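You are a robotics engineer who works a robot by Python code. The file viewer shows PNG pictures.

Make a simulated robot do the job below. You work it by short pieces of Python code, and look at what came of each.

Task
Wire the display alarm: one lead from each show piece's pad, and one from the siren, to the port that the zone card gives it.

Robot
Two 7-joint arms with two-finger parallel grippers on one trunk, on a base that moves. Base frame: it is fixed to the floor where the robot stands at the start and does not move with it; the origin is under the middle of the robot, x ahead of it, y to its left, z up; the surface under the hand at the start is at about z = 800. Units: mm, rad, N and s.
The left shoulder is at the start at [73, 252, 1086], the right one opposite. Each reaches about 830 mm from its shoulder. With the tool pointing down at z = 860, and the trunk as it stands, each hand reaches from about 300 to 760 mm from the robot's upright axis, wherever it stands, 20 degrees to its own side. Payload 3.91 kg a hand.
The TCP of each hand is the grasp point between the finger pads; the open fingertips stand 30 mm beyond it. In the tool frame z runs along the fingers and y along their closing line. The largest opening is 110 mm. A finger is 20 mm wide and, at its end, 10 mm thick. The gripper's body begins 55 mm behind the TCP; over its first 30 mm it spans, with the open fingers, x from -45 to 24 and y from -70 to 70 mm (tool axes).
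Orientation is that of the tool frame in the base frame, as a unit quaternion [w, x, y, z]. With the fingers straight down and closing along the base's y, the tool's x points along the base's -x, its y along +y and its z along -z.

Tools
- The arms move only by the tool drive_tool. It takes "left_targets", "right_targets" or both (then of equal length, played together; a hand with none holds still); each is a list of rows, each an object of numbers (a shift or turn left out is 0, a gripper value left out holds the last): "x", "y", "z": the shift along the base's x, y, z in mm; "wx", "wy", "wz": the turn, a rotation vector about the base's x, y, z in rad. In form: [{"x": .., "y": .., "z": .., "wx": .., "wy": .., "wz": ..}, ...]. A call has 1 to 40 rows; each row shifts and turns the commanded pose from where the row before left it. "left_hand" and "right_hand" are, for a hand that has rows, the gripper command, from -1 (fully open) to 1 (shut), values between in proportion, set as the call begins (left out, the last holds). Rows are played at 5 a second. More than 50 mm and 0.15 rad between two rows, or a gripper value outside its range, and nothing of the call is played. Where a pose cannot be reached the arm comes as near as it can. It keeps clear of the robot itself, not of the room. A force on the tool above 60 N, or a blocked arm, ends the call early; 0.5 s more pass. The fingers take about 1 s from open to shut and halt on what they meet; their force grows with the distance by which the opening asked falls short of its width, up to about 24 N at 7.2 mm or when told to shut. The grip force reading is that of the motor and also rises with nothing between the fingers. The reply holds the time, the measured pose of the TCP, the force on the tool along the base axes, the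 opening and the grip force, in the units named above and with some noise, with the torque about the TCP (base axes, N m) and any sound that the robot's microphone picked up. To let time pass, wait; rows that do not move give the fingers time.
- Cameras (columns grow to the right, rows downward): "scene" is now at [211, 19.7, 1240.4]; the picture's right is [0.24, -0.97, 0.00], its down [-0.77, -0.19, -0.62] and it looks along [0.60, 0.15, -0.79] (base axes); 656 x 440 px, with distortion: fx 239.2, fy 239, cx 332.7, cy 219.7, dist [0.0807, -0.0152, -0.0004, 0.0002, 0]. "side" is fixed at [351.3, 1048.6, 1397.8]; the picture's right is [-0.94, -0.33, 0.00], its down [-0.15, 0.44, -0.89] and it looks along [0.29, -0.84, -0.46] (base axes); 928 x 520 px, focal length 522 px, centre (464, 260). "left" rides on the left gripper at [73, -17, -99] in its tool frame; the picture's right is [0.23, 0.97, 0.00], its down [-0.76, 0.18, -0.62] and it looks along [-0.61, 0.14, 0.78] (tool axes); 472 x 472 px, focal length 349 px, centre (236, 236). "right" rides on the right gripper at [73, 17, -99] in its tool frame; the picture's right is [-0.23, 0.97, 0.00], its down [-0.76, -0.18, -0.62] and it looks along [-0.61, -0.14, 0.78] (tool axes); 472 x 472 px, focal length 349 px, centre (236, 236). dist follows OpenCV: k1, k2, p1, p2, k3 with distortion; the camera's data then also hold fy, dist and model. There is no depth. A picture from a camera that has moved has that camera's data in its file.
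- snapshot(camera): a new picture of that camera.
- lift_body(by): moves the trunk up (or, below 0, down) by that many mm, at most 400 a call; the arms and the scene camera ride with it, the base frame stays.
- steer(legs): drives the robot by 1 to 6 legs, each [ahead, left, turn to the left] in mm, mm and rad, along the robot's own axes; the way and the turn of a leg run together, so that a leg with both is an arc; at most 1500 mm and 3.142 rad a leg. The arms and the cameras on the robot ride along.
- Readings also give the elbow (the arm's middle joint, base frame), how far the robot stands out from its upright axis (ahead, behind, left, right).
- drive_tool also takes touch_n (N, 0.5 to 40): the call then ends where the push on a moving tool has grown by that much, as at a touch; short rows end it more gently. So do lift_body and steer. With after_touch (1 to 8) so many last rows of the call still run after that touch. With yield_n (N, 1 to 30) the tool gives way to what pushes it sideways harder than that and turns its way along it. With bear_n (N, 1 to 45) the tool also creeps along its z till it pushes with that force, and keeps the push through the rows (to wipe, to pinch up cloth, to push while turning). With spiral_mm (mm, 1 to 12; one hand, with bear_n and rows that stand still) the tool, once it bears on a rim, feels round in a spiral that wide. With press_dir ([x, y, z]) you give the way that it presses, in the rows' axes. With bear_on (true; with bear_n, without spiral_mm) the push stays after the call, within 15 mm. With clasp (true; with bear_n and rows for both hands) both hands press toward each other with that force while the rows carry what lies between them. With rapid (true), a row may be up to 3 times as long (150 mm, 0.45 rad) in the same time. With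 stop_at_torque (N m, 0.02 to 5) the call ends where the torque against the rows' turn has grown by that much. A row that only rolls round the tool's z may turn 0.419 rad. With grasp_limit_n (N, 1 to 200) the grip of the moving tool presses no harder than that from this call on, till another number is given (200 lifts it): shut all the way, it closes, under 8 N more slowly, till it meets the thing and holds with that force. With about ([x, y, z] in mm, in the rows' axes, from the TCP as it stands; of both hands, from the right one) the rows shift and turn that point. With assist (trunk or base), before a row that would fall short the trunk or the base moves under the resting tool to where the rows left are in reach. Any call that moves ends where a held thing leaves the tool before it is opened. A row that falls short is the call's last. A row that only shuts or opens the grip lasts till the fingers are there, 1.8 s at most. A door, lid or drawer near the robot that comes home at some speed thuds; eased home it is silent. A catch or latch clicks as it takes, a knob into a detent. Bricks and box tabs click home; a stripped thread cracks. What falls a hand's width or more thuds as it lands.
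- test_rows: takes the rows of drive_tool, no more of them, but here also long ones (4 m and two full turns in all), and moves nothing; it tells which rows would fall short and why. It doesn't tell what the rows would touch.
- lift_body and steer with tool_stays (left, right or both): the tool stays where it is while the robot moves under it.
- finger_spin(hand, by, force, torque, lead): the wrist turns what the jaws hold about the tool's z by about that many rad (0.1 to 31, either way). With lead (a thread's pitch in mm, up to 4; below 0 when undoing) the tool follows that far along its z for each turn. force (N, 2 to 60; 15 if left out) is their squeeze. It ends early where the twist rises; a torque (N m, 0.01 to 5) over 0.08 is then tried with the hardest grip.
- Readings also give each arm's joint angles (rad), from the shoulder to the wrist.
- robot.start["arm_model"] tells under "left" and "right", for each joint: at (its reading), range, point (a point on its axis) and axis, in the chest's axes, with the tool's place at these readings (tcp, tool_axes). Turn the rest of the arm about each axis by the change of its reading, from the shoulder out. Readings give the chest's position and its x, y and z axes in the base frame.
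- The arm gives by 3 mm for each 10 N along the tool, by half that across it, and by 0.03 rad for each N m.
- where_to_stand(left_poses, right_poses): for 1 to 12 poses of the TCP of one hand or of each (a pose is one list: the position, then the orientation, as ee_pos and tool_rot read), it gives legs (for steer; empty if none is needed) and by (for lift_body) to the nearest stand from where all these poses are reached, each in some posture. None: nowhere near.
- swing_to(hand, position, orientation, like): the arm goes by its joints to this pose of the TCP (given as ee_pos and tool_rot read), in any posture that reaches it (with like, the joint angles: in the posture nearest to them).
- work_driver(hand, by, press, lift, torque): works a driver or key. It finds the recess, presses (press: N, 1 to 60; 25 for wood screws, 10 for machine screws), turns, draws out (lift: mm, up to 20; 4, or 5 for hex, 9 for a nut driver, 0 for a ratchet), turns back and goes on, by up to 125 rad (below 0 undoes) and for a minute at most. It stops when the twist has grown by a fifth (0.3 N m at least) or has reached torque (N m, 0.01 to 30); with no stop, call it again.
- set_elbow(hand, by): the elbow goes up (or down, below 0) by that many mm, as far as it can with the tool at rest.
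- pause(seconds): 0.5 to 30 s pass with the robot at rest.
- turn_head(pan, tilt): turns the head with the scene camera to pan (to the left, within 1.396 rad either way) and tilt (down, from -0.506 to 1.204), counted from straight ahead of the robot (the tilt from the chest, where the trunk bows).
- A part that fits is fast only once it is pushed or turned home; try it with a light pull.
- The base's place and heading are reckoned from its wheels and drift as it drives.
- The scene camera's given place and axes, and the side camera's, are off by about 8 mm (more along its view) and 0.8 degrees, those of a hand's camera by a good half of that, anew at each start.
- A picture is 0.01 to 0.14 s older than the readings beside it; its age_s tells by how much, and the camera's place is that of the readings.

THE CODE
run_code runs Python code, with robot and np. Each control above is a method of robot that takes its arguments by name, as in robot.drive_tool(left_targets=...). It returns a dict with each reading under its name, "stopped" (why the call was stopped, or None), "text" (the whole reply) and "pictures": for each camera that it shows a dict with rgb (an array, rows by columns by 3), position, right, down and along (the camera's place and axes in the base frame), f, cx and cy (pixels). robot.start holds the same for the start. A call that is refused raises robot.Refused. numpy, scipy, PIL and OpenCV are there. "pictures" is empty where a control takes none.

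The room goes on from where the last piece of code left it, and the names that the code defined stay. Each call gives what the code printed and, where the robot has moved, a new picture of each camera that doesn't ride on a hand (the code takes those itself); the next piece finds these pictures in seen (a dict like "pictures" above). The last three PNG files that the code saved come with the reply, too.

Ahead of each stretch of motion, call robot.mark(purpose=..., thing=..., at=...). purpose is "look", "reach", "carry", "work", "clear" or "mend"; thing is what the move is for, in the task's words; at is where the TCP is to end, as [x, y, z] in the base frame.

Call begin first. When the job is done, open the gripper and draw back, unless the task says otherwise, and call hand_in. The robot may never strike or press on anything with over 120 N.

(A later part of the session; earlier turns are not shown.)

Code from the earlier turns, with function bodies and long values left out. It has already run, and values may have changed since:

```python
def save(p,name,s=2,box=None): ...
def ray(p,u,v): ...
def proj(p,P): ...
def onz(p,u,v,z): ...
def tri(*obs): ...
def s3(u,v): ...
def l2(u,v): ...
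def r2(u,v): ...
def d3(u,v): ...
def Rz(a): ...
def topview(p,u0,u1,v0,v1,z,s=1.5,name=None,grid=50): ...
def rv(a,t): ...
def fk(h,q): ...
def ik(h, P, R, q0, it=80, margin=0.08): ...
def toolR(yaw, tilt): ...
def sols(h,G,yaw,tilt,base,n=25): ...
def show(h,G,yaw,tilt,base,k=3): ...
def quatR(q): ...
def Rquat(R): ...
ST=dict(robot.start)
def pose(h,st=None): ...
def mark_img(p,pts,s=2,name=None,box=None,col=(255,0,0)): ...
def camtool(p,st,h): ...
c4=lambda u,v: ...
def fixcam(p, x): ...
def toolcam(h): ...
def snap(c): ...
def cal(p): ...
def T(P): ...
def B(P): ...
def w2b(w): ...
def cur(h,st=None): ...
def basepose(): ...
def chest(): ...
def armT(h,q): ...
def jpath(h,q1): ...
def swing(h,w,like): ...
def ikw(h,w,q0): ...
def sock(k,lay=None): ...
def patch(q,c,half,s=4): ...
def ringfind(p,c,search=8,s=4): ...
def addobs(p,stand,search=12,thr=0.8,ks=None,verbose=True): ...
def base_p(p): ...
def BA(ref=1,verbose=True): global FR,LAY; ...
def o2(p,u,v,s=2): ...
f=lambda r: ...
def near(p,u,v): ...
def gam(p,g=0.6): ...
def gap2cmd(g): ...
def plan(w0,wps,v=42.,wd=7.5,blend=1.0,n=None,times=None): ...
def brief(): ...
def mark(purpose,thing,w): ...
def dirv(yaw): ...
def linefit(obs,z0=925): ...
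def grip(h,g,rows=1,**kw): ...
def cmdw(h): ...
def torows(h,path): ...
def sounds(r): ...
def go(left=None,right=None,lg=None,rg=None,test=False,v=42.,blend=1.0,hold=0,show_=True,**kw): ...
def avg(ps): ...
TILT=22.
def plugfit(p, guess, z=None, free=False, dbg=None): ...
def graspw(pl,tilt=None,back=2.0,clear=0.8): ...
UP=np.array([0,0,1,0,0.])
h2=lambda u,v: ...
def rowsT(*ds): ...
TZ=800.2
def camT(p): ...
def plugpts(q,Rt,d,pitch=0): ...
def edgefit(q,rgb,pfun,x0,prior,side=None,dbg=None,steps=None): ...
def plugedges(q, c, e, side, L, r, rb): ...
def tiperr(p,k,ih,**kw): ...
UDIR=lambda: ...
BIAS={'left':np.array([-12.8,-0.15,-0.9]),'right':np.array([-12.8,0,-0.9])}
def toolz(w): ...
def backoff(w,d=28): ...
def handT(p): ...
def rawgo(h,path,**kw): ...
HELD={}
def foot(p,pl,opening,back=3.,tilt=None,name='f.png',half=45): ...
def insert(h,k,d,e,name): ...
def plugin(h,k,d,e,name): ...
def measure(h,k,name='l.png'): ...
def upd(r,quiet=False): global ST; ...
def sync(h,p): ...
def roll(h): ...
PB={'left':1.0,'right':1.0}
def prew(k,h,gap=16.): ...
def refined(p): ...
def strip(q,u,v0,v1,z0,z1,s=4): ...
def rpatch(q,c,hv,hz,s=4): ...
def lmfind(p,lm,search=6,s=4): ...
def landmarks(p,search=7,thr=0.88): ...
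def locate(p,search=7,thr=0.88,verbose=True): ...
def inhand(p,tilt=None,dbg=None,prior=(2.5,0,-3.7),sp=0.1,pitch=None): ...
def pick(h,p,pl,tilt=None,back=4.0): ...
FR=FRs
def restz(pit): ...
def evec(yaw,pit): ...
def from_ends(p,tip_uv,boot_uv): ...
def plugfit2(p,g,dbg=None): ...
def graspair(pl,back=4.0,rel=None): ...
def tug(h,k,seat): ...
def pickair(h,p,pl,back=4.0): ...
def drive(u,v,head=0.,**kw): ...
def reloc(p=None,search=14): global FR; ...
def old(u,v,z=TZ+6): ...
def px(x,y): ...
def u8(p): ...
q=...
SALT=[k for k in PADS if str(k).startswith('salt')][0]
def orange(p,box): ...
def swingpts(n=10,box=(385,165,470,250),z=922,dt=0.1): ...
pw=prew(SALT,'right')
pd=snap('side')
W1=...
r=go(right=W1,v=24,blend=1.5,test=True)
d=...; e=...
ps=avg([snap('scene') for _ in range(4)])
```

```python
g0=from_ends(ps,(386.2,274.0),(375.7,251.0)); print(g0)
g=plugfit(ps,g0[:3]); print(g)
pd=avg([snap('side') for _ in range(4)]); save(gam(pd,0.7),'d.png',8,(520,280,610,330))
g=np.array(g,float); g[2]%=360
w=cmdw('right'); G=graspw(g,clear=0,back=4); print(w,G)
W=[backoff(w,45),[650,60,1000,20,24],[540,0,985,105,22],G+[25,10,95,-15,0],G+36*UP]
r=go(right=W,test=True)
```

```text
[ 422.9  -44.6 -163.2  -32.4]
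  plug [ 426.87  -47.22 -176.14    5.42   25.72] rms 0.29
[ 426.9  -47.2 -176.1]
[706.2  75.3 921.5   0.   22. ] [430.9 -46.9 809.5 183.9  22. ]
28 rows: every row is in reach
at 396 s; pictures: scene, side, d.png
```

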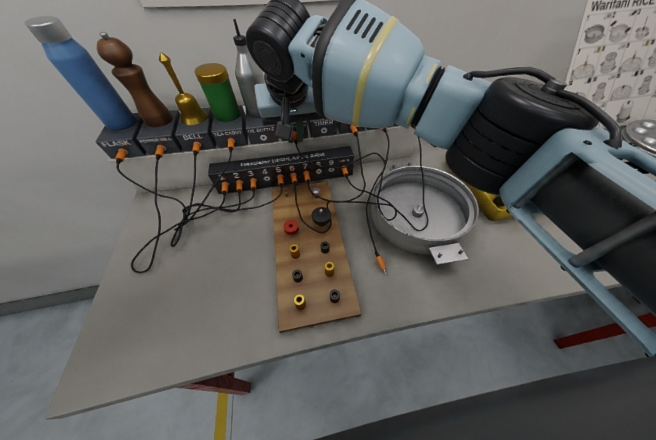

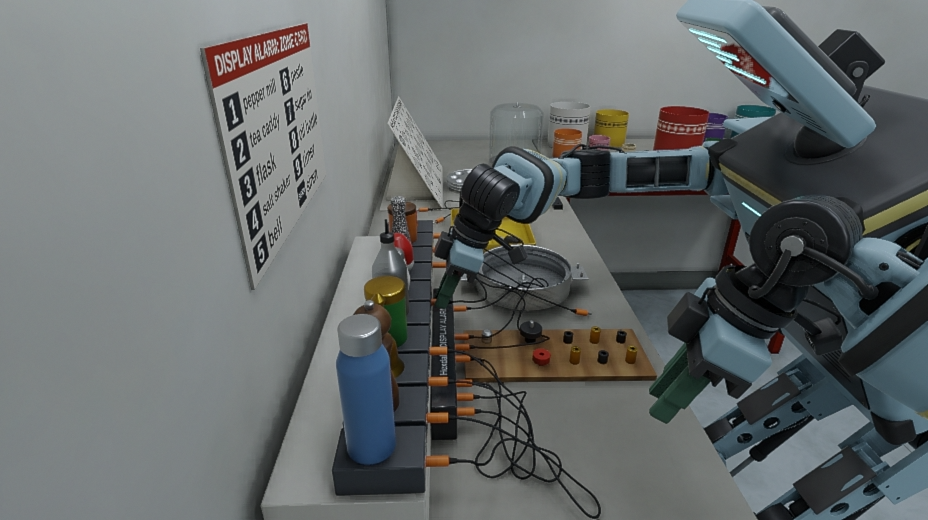

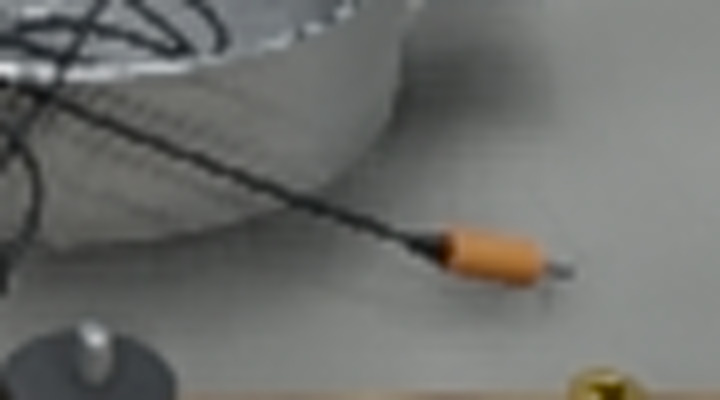

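```python
g=np.array([425,-47,187.]); G=graspw(g,tilt=12,clear=0,back=4)
W=[backoff(w,45),[650,60,1000,20,24],[540,0,985,105,20],G+[25,10,95,-15,2],G+36*UP]
r=go(right=W,test=True)
if 'every row' in r['text']:
    mark('clear','lead for the salt shaker',W[0]); grip('right',20)
    mark('reach','free plug of the salt shaker lead',G)
    go(right=W,rg=22,blend=1.0)
    q=snap('right'); save(gam(q,0.7),'r.png',2)
    pl=plugfit2(q,np.r_[g,-14],'p.png'); print(pl); foot(q,pl,22,4)
```

```text
29 rows: every row is in reach
  right open 19.8 grip 0.1 F [-0.2 -0.  -0.7] t 396.8
  left [ 478.6  444.9 1018.8  -19.5   22.2] open 22.5 F [ 0.  -0.5 -0.5] q [ 2.14  1.29 -1.16  2.13  1.62 -1.61  0.51] elb [ 201.  671. 1098.]
  right [429.3 -46.5 841.8 186.9  11.8] open 21.9 F [-0.6  0.2  0. ] q [ 1.92  0.67 -1.45  1.97  1.63 -1.71 -1.96] elb [ 359. -329. 1036.]
Traceback (most recent call last):
  File "code131", line 9, in <module>
    pl=plugfit2(q,np.r_[g,-14],'p.png'); print(pl); foot(q,pl,22,4)
  File "code78", line 14, in plugfit2
    c=proj(q,B([g[0],g[1],restz(pit)])); o=min(orange(gam(p,1.0)),key=lambda o:np.hypot(o[0]-c[0],o[1]-c[1])-0.02*min(o[2],500)); m=T(onz(q,o[0],o[1],restz(pit)))-1.5*dirv(g[2])[:3]; g=np.r_[m[:2],g[2],pit]
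                                               ~~~~~~^^^^^^^^^^^^
TypeError: orange() missing 1 required positional argument: 'box'
at 403 s; pictures: scene, side, r.png
```

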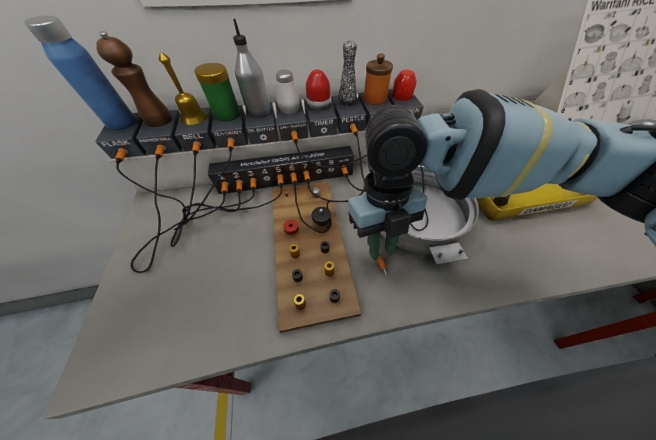

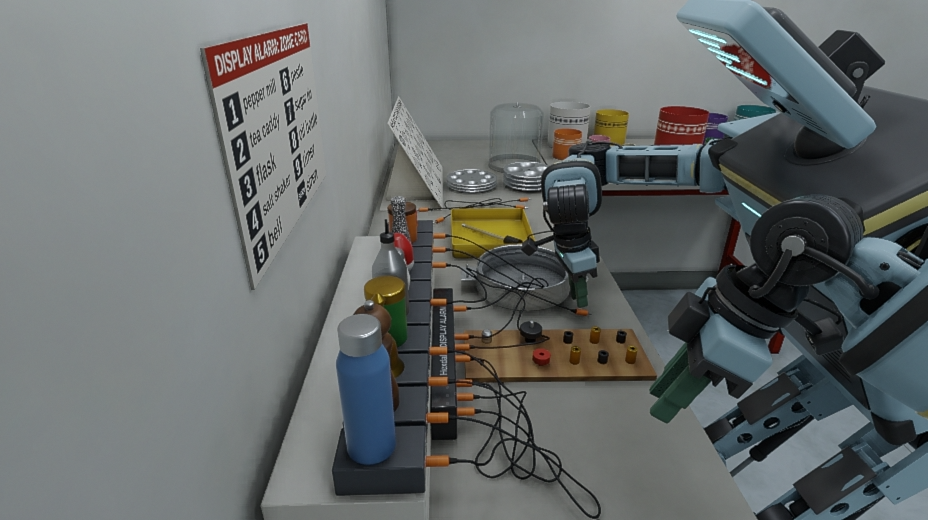

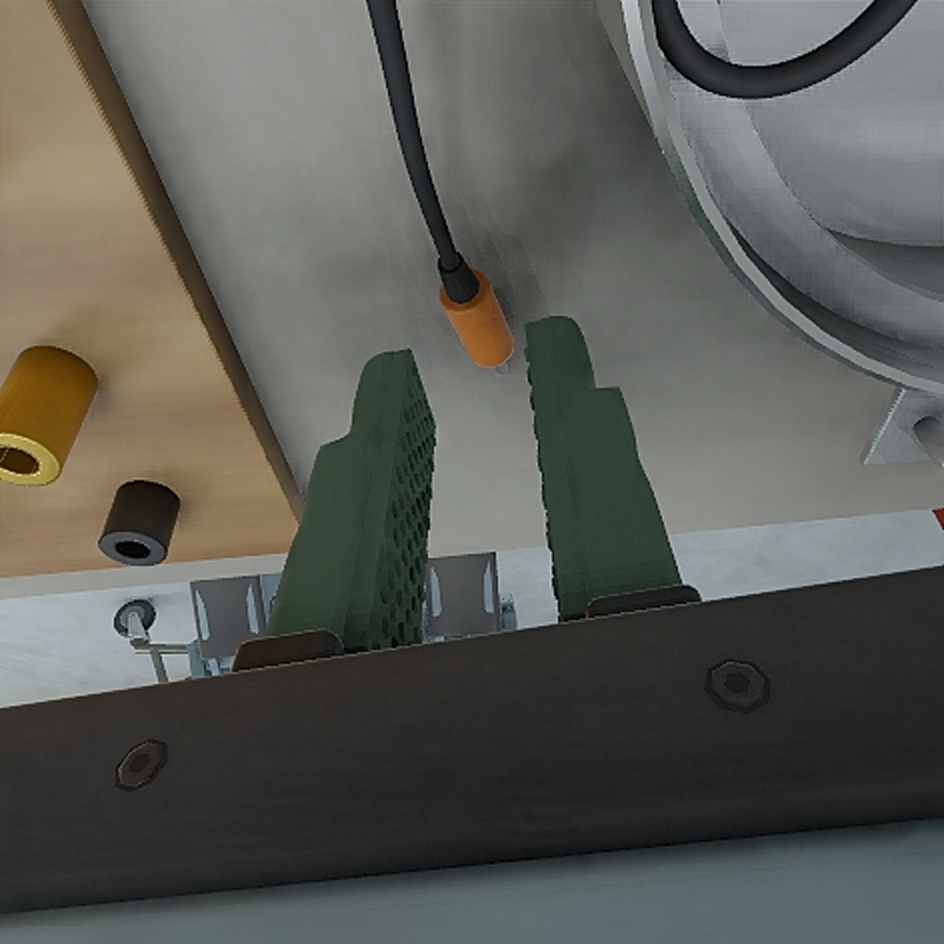

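```python
import linecache,re
orange_box=orange
cands=[]
for k,v in list(linecache.cache.items()):
    if str(k).startswith('code') and len(v)>2:
        s=''.join(v[2])
        m=re.search(r'^def orange\(.*?(?=^\S)',s+'\nX',re.S|re.M)
        if m: cands.append((k,m.group(0)))
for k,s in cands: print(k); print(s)
```

```text
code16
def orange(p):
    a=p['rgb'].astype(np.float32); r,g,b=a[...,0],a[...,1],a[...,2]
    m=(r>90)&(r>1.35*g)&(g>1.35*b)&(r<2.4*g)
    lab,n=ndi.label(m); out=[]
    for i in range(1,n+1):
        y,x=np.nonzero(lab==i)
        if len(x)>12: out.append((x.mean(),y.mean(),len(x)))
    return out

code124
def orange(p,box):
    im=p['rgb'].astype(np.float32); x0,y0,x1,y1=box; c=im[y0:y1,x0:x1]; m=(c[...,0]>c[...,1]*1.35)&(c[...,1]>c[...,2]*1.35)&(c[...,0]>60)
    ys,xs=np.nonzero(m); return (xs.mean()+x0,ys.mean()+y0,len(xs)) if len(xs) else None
at 403 s; pictures: none, as the robot has not moved
```

```python
exec(cands[0][1])
def swingpts(n=10,box=(385,165,470,250),z=922,dt=0.1):
    out=[]
    for i in range(n):
        p=snap('scene'); o=orange_box(p,box)
        if o: out.append(np.r_[T(onz(cal(p),o[0],o[1],z))[:2],o[2]])
    return np.array(out)
pl=plugfit2(q,np.r_[g,-14],'p.png'); print(pl); foot(q,pl,22,4)
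```

```text
edge fit [421.5  -47.24 191.14 -17.92] 0.23
[421.5 -47.2 191.1 -17.9]
at 403 s; pictures: p.png, f.png
```

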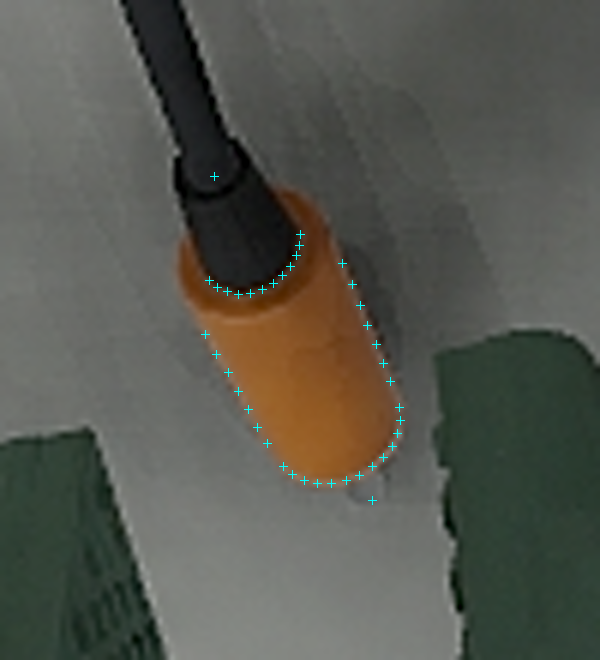

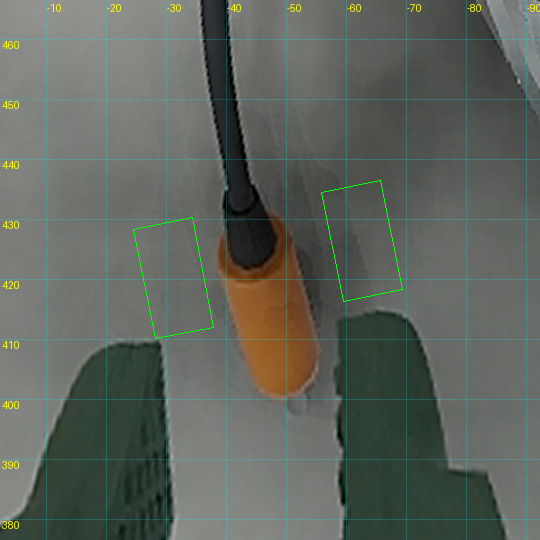

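```python
q2=pickair('right',q,pl)
if q2 is not None:
    pw=prew(4,'right',gap=10); w=cmdw('right'); print(w,pw)
    W=[w+[0,0,70,-6,4],[415,-25,1040,145,22],[420,40,1135,95,38],[410,130,1070,55,32],[440,175,960,25,25],[545,172,910,5,22],pw+[-12,2,38,0,0],pw]
    r=go(right=W+[pw+[31,0,0,0,0]],v=44,blend=1.2,test=True)
```

```text
at [424.6 -46.7 814.1 191.1   3.4] planned [424.2 -46.7 814.8 191.1   3.3] F [ 0.9 -0.   0.1]
  right open 10.6 grip 24.3 F [-0.1  0.9 -0.1] t 404.8
  in hand [ 1.85  0.18 -2.73] pitch 0.4 tip [28.45  0.18 -2.56] rms 0.2
[424.9 -46.9 814.8 191.1   3.3] [648.1 157.8 835.8   0.   22. ]
33 rows: every row is in reach
at 405 s; pictures: scene, side, ih.png
```

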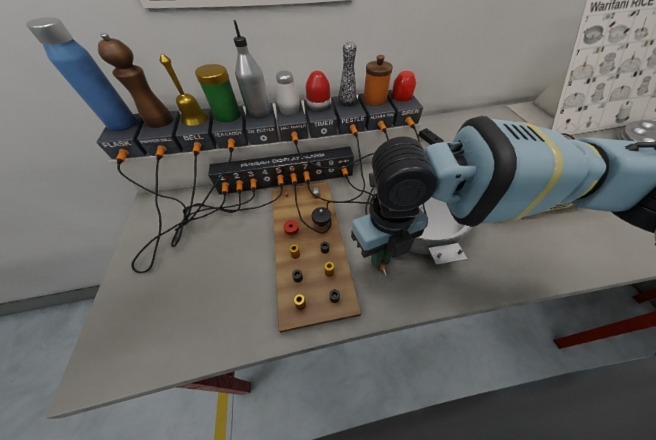

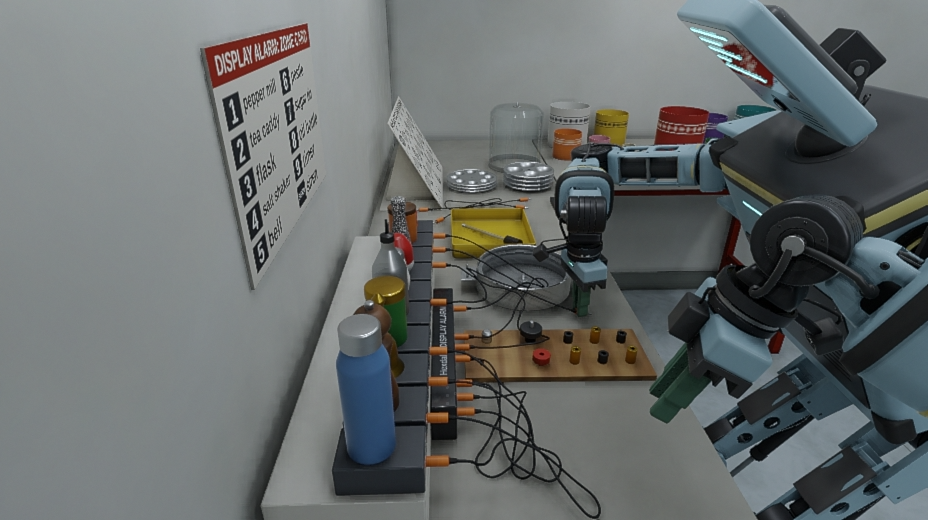

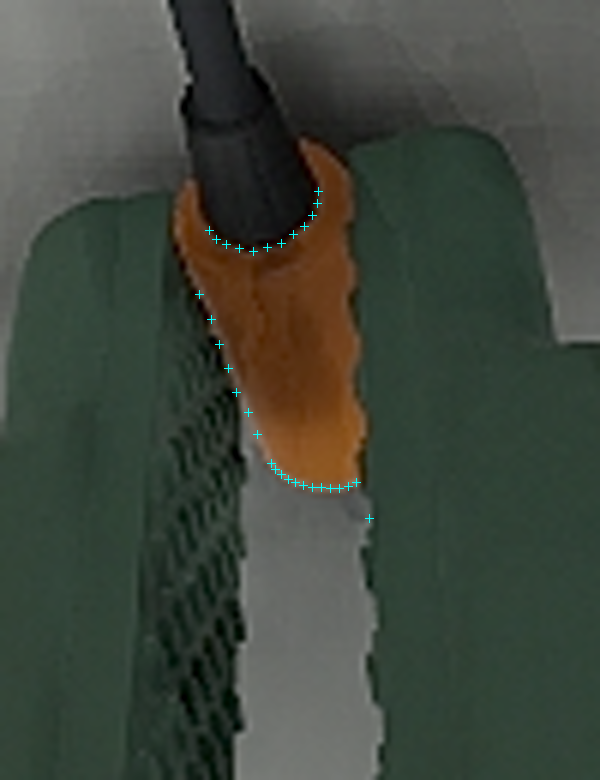

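```python
HELD['right']=inhand(q2,TILT,prior=(2.2,-0.25,-3.05),pitch=PB['right'])
pw=prew(4,'right',gap=10); W[-2:]=[pw+[-12,2,38,0,0],pw]
mark('carry','lead for the salt shaker',pw)
go(right=W,v=40,blend=1.2,hold=1)
d,e=measure('right',4)
ps=snap('scene'); save(gam(ps,0.8),'s.png',4,(170,130,420,330))
ql=avg([snap('left') for _ in range(4)]); save(gam(ql,0.7),'ql.png',2)
```

```text
in hand [ 2.32  0.12 -3.04] pitch 0.6 tip [28.91  0.12 -2.78] rms 0.2
  left [ 478.6  444.8 1018.9  -19.5   22.2] open 22.5 F [-0.2  0.2  0. ] q [ 2.15  1.29 -1.15  2.13  1.63 -1.61  0.51] elb [ 200.  673. 1098.]
  right [649.3 161.5 836.8   0.1  22. ] open 10.6 F [ 0.7 -0.5 -0.1] q [ 2.23 -0.06 -1.94  1.12  1.47 -1.15  1.25] elb [ 412.  -96. 1112.]
  in hand [ 2.23  0.08 -3.04] pitch 0.6 tip [28.83  0.08 -2.74] rms 0.19
  locate: [8, ('d', 2), ('d', 3), ('d', 6), ('d', 7), ('d', 8)] shift [-0.9 -0.1 -0.6] turn [-0.   0.1 -0. ] rms 0.27
  socket - tip [ 8.32 -2.67 -2.54] plug yaw, pitch [0.1 0.7]
at 412 s; pictures: scene, side, l.png, s.png, ql.png
```

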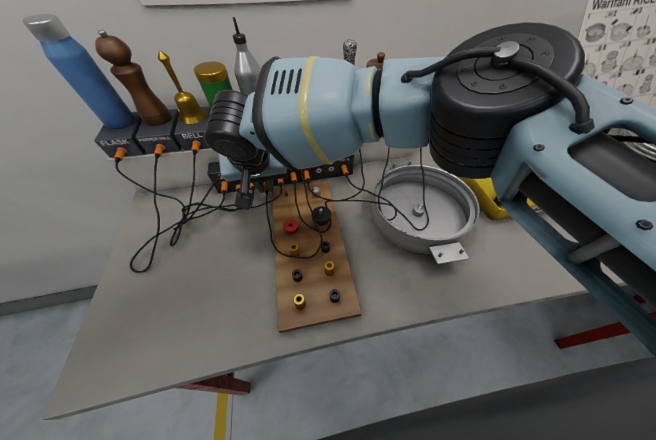

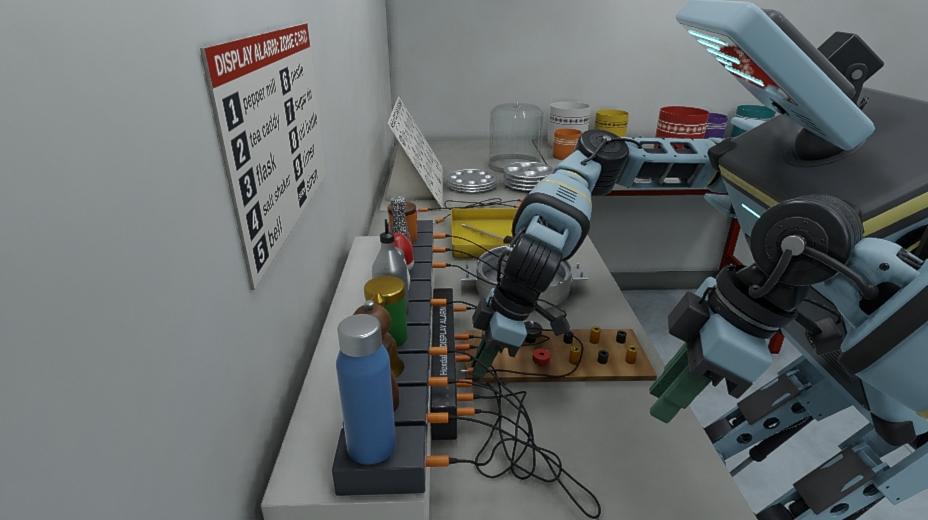

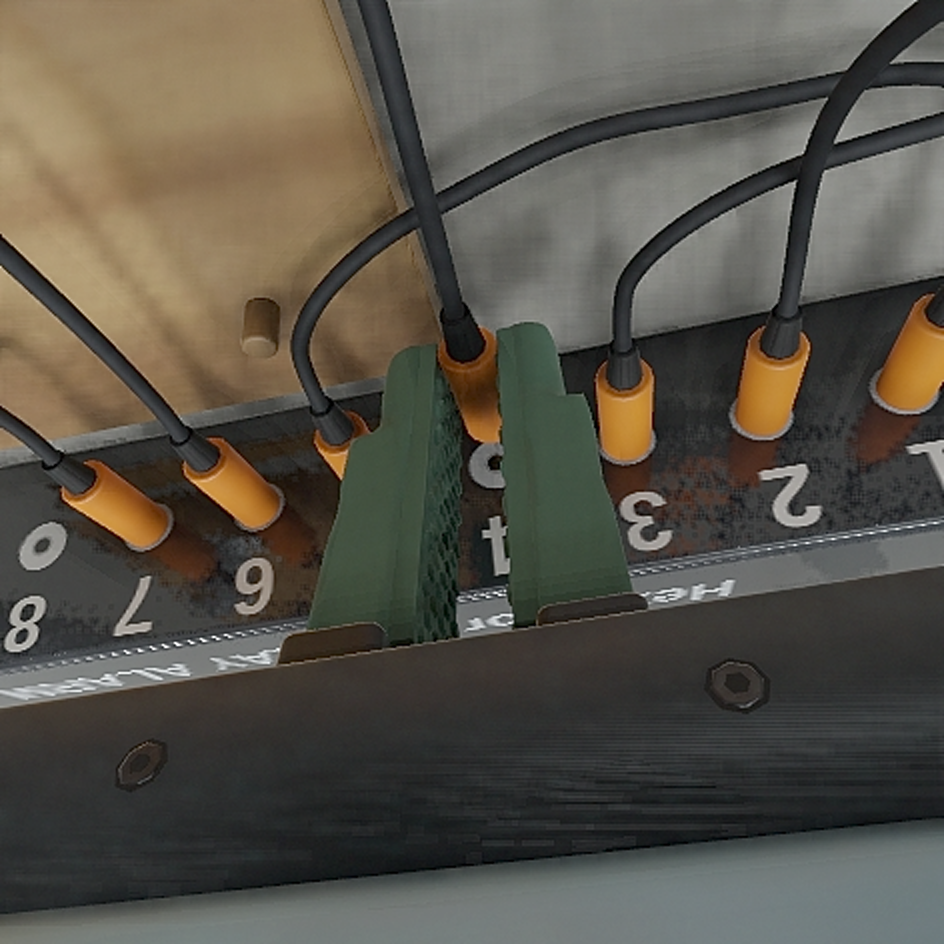

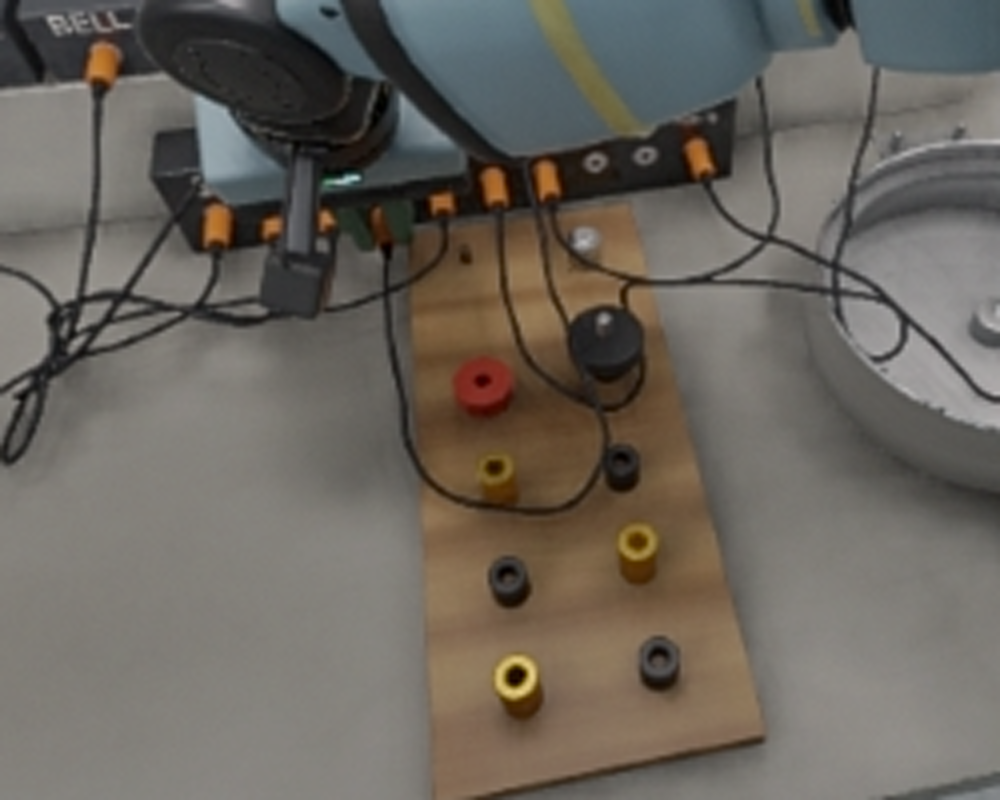

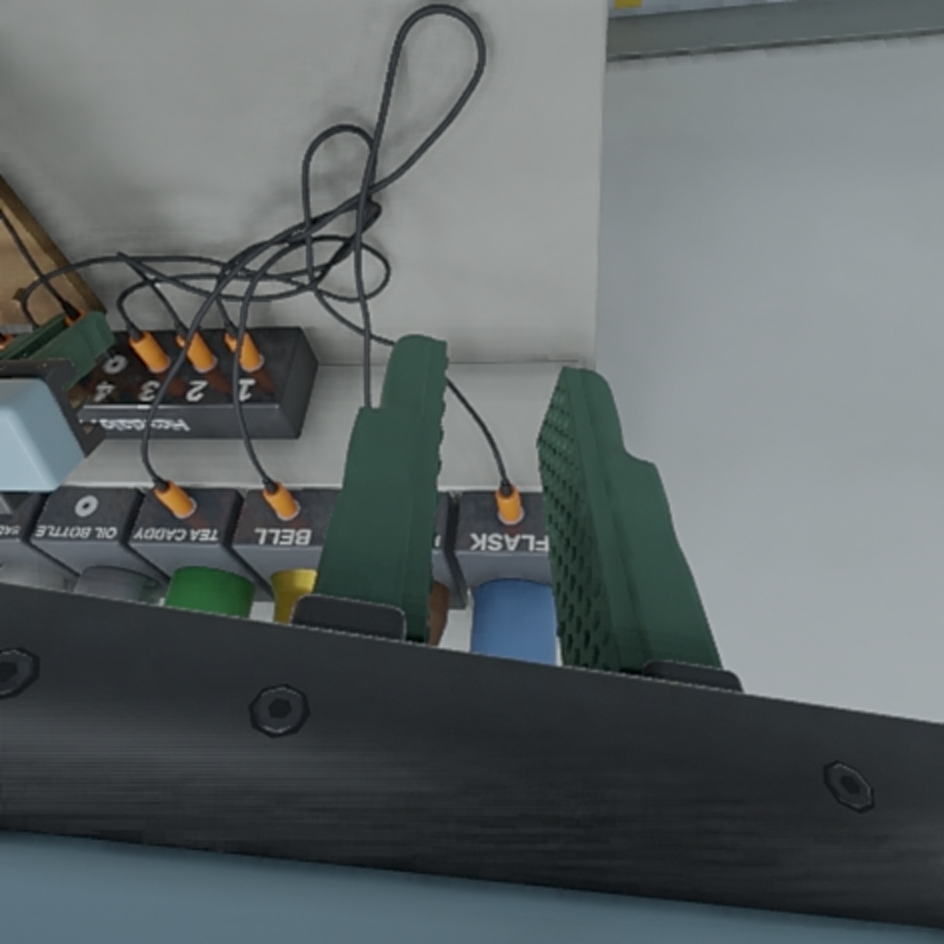

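```python
pd=avg([snap('side') for _ in range(16)]); cd=cal(pd)
from PIL import Image, ImageDraw
box=(448,355,498,392); sc=20
im=np.clip(gam(pd,0.75)['rgb'],0,255).astype(np.uint8); I=Image.fromarray(im).crop(box).resize(((box[2]-box[0])*sc,(box[3]-box[1])*sc),Image.BICUBIC); D=ImageDraw.Draw(I)
def dot(X,col):
    u_,v_=proj(cd,B(np.array(X,float))); x=(u_+0.5-box[0])*sc; y=(v_+0.5-box[1])*sc; D.ellipse([x-4,y-4,x+4,y+4],fill=col)
tip=sock(4)-d+[0,BIAS['right'][1],BIAS['right'][2]]
for off,col in (((0,0,0),'lime'),((2.4,-0.35,-1.85),'red')):
    t_=tip+off
    dot(t_,col); 
    for a in (0,): 
        for s_ in (-1,1): dot(t_+[-13.6,s_*6*0.55,-s_*6*0.83],col)
for k in (3,5):
    for x in (0,-24.5):
        for s_ in (-1,1): dot(sock(k)+[x,s_*6*0.55,-s_*6*0.83],'cyan')
I.save('d.png')
```

```text
at 412 s; pictures: d.png
```

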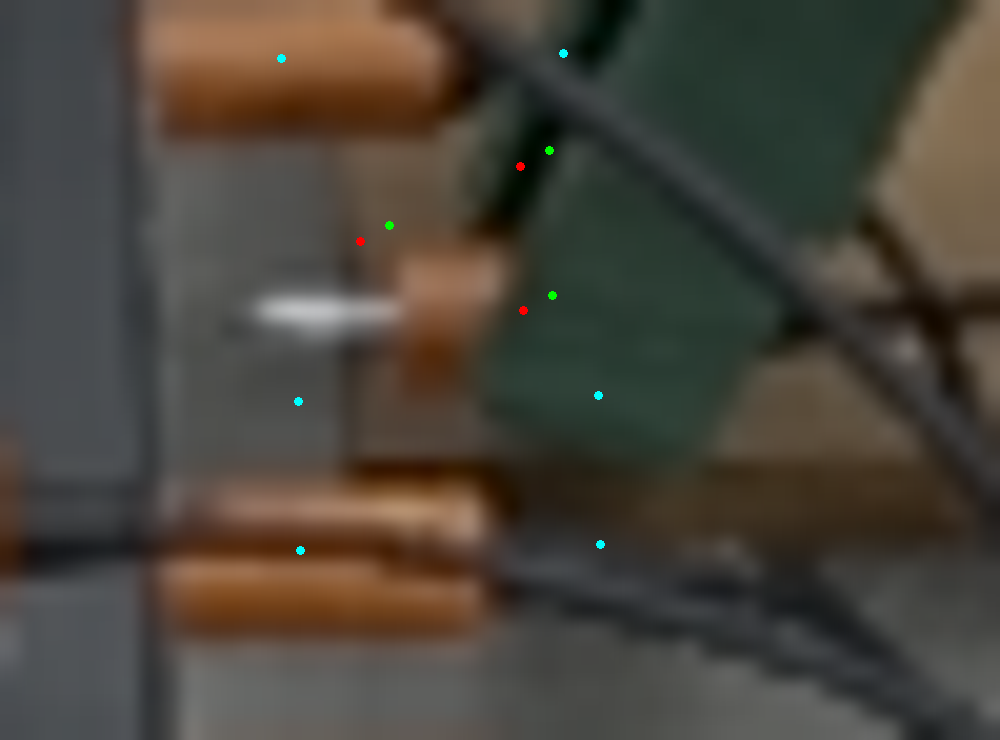

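```python
HELD['right']['mid']=np.array([3.9,-0.2,-4.3])
d,e=measure('right',4)
ok=plugin('right',4,d,e,'lead for the salt shaker')
```

```text
in hand [ 4.03 -0.21 -4.29] pitch 1.4 tip [30.62 -0.21 -3.65] rms 0.21
  locate: [8, ('d', 2), ('d', 3), ('d', 6), ('d', 7), ('d', 8)] shift [-0.9 -0.1 -0.6] turn [-0.   0.1 -0. ] rms 0.27
  socket - tip [ 6.52 -2.38 -1.62] plug yaw, pitch [0.1 1.4]
  stop: stopped in row 12 (right hand): the force on the tool changed by as much as was asked; the commanded pose now 
  > heard: snap
  short of seat by 0.7 F [-2.3 -0.3  1.7] t 415.3
  in hand [ 3.92 -0.19 -4.28] pitch 2.9 tip [30.49 -0.19 -2.93] rms 0.2
  socket - tip [-13.03   0.12  -1.33] plug yaw, pitch [0.3 2.7]
  tug F [-0.1  2.9  1.1]
  in hand [ 3.92 -0.18 -4.28] pitch 2.1 tip [30.5  -0.18 -3.29] rms 0.22
  socket - tip [-13.09   0.12  -1.14] plug yaw, pitch [0.3 2.5]
SEATED 4
at 416 s; pictures: scene, side, l.png, seat.png
```

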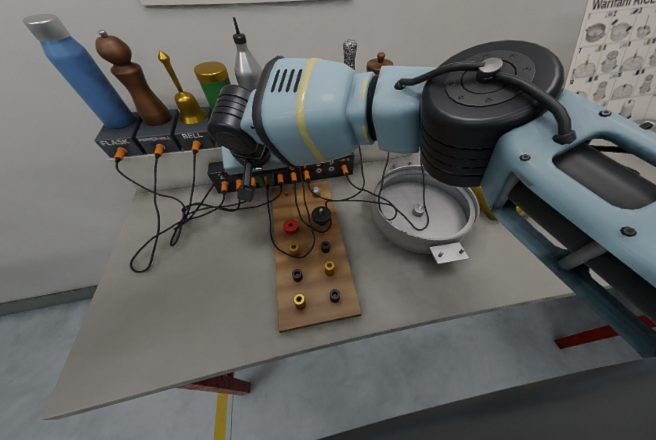

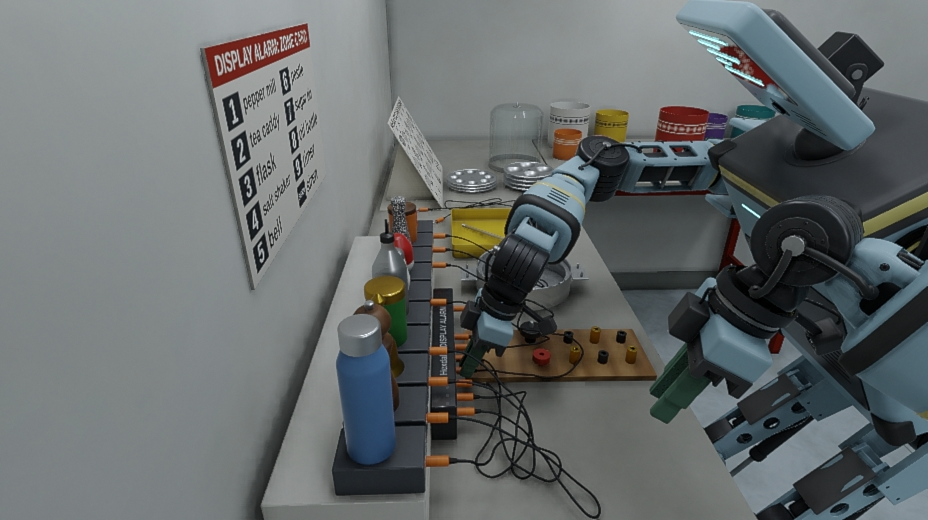

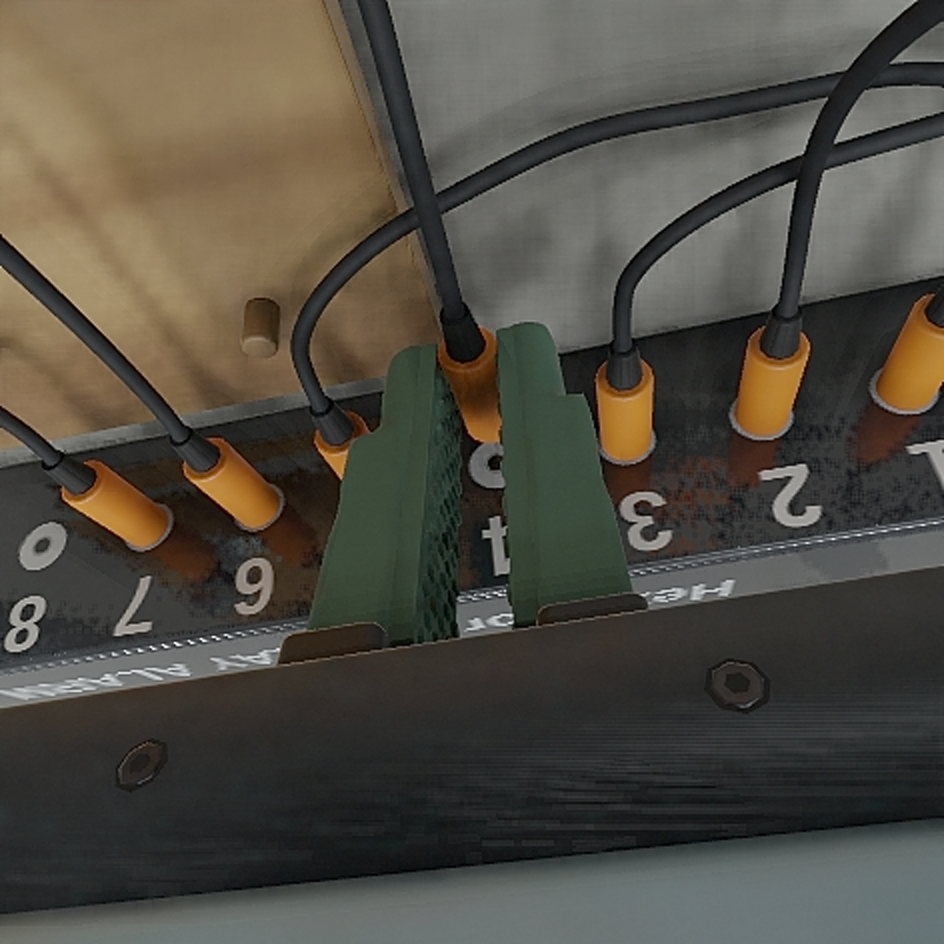

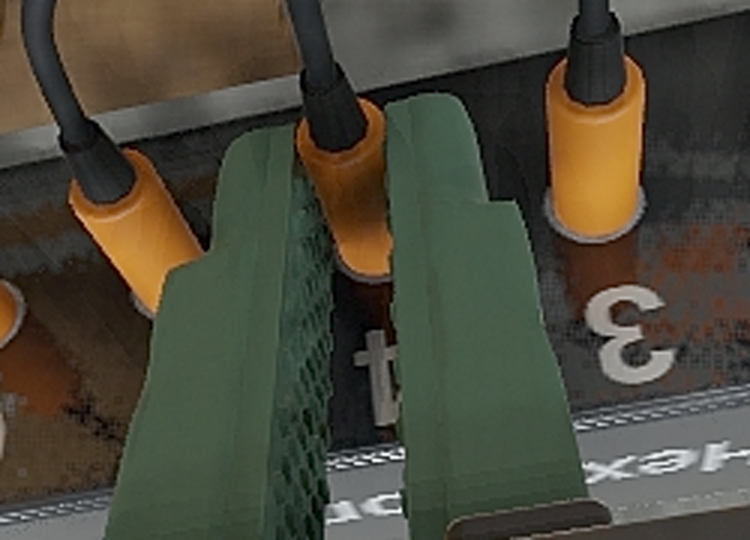

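```python
w=cmdw('right'); w1=w+[-1.6,0.6,0,0,0]; rawgo('right',[w1,w1,w1]); F=np.array(ST['right_ft_force'])@Rz(FR[2]); print('tug',F)
q=snap('right'); ih=inhand(q,22.0,prior=HELD['right']['mid']); d2,e=tiperr(q,4,ih,verbose=False)
assert d2[0]<BIAS['right'][0]+1.3
w=cmdw('right')
W=[backoff(w,50),[615,120,985,8,22],[600,-60,1010,30,22],[622,-240,955,57,22]]
r=go(right=W,test=True)
if 'every row' in r['text']:
    mark('clear','lead for the salt shaker',W[0]); grip('right',19)
    mark('reach','lead for the oil bottle',[720,-548,810,58,22])
    go(right=W,blend=1.0)
    drive(95,-200); reloc(); brief()
    q=snap('right'); save(gam(q,0.7),'r.png',2)
    ps=avg([snap('scene') for _ in range(8)]); topview(cal(u8(gam(ps,0.8))),430,830,-760,-470,TZ+4,2.5,'t.png')
```

```text
tug [ 7.1  4.  -0.4]
  in hand [ 3.98 -0.17 -4.28] pitch 2.1 tip [30.56 -0.17 -3.31] rms 0.19
  socket - tip [-12.99   0.16  -1.22] plug yaw, pitch [0.5 2.7]
16 rows: every row is in reach
  right open 19.1 grip 0.1 F [ 0.  -0.2  0.5] t 417.7
  left [ 479.8  444.4 1019.7  -19.5   22.2] open 22.5 F [ 0.2  1.2 -0.7] q [ 2.14  1.29 -1.16  2.13  1.62 -1.61  0.51] elb [ 201.  675. 1100.]
  right [ 622.2 -242.   954.3   57.4   22.5] open 19.1 F [-1.   0.3 -0.2] q [ 2.29  1.   -1.64  1.41  1.87 -1.34 -0.6 ] elb [ 288. -407. 1122.]
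base [  87.7 -177.9    0.1] t 424.2
reloc 4 [ 0.7  1.1 -2.1 -0.5] rms 0.03 base [  87.  -178.4    0.2]
  left [ 558.4  159.6 1018.8  -19.1   22. ] open 22.5 F [ 0.6 -0.2  0.5] q [ 2.14  1.29 -1.16  2.13  1.62 -1.61  0.51] elb [ 280.  386. 1102.]
  right [ 705.6 -526.   956.    57.5   22.5] open 19.1 F [ 0.4 -0.  -0.1] q [ 2.29  1.   -1.64  1.41  1.87 -1.34 -0.59] elb [ 372. -692. 1121.]
at 424 s; pictures: scene, side, r.png, t.png
```

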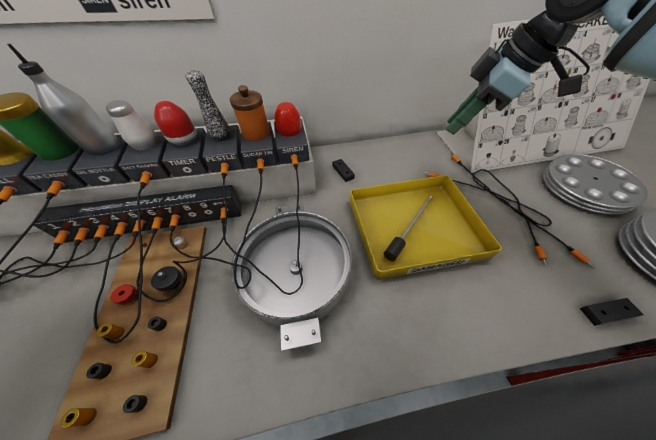

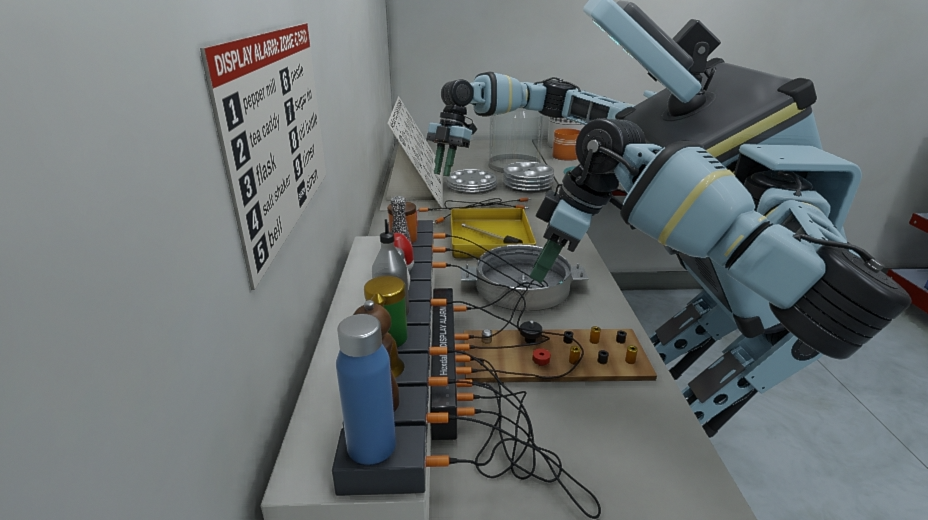

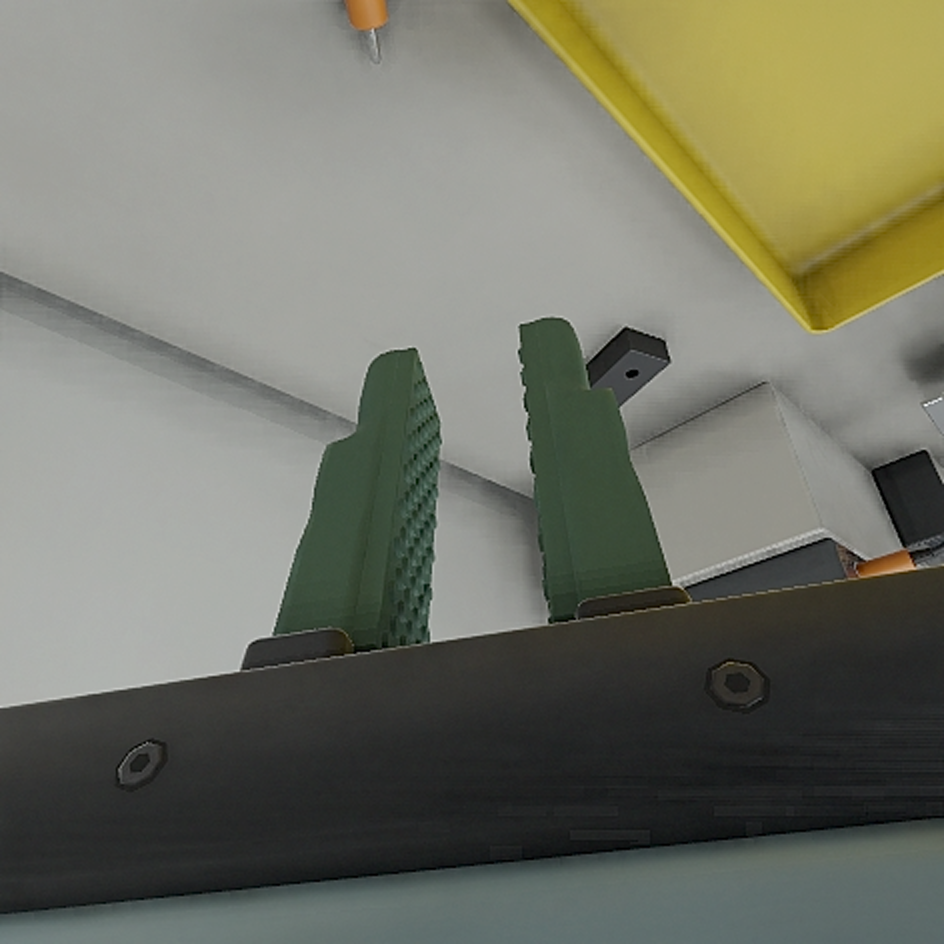

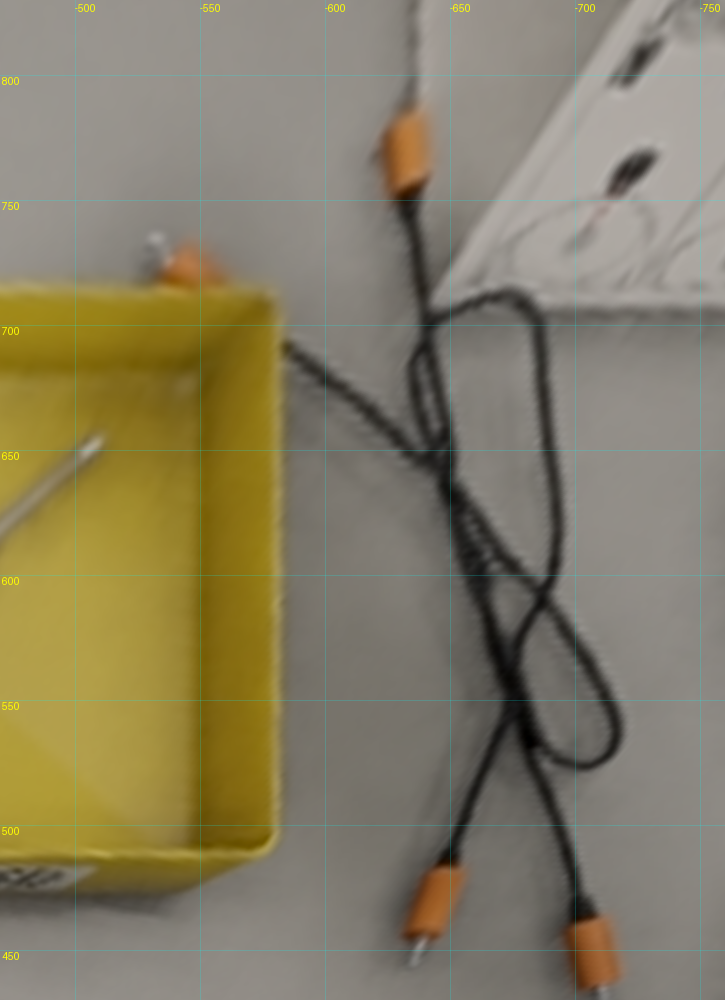

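```python
tp=T(onz(cal(q),375/2-0.5,60/2-0.5,TZ+6)); print('tip',tp)
g=np.r_[tp[:2]-26*dirv(58)[:2],58.]; G=graspw(g,clear=0,back=4); print(G)
mark('reach','lead for the oil bottle',G)
go(right=[G+42*UP],rg=16)
q=snap('right'); save(gam(q,0.7),'r.png',2)
pl=plugfit2(q,np.r_[g,0],'p.png'); print(pl); foot(q,pl,16,4)
```

```text
tip [ 731.4 -525.4  806.2]
[ 715.5 -550.9  809.5   58.    22. ]
  left [ 557.3  159.3 1019.9  -19.1   22. ] open 22.5 F [-0.3  0.9  0.4] q [ 2.14  1.29 -1.16  2.13  1.62 -1.61  0.51] elb [ 281.  384. 1101.]
  right [ 715.2 -551.6  850.1   58.    21.9] open 16.3 F [-0.4 -0.3  0.5] q [ 2.1   1.   -1.67  1.33  1.85 -1.17 -0.74] elb [ 372. -691. 1081.]
  plug [ 713.93 -546.96   49.6     5.82   24.22] rms 0.49
  edge fit [ 713.36 -547.62   49.49    0.29] 0.23
[ 713.4 -547.6   49.5    0.3]
at 426 s; pictures: scene, side, r.png, p.png, f.png
```

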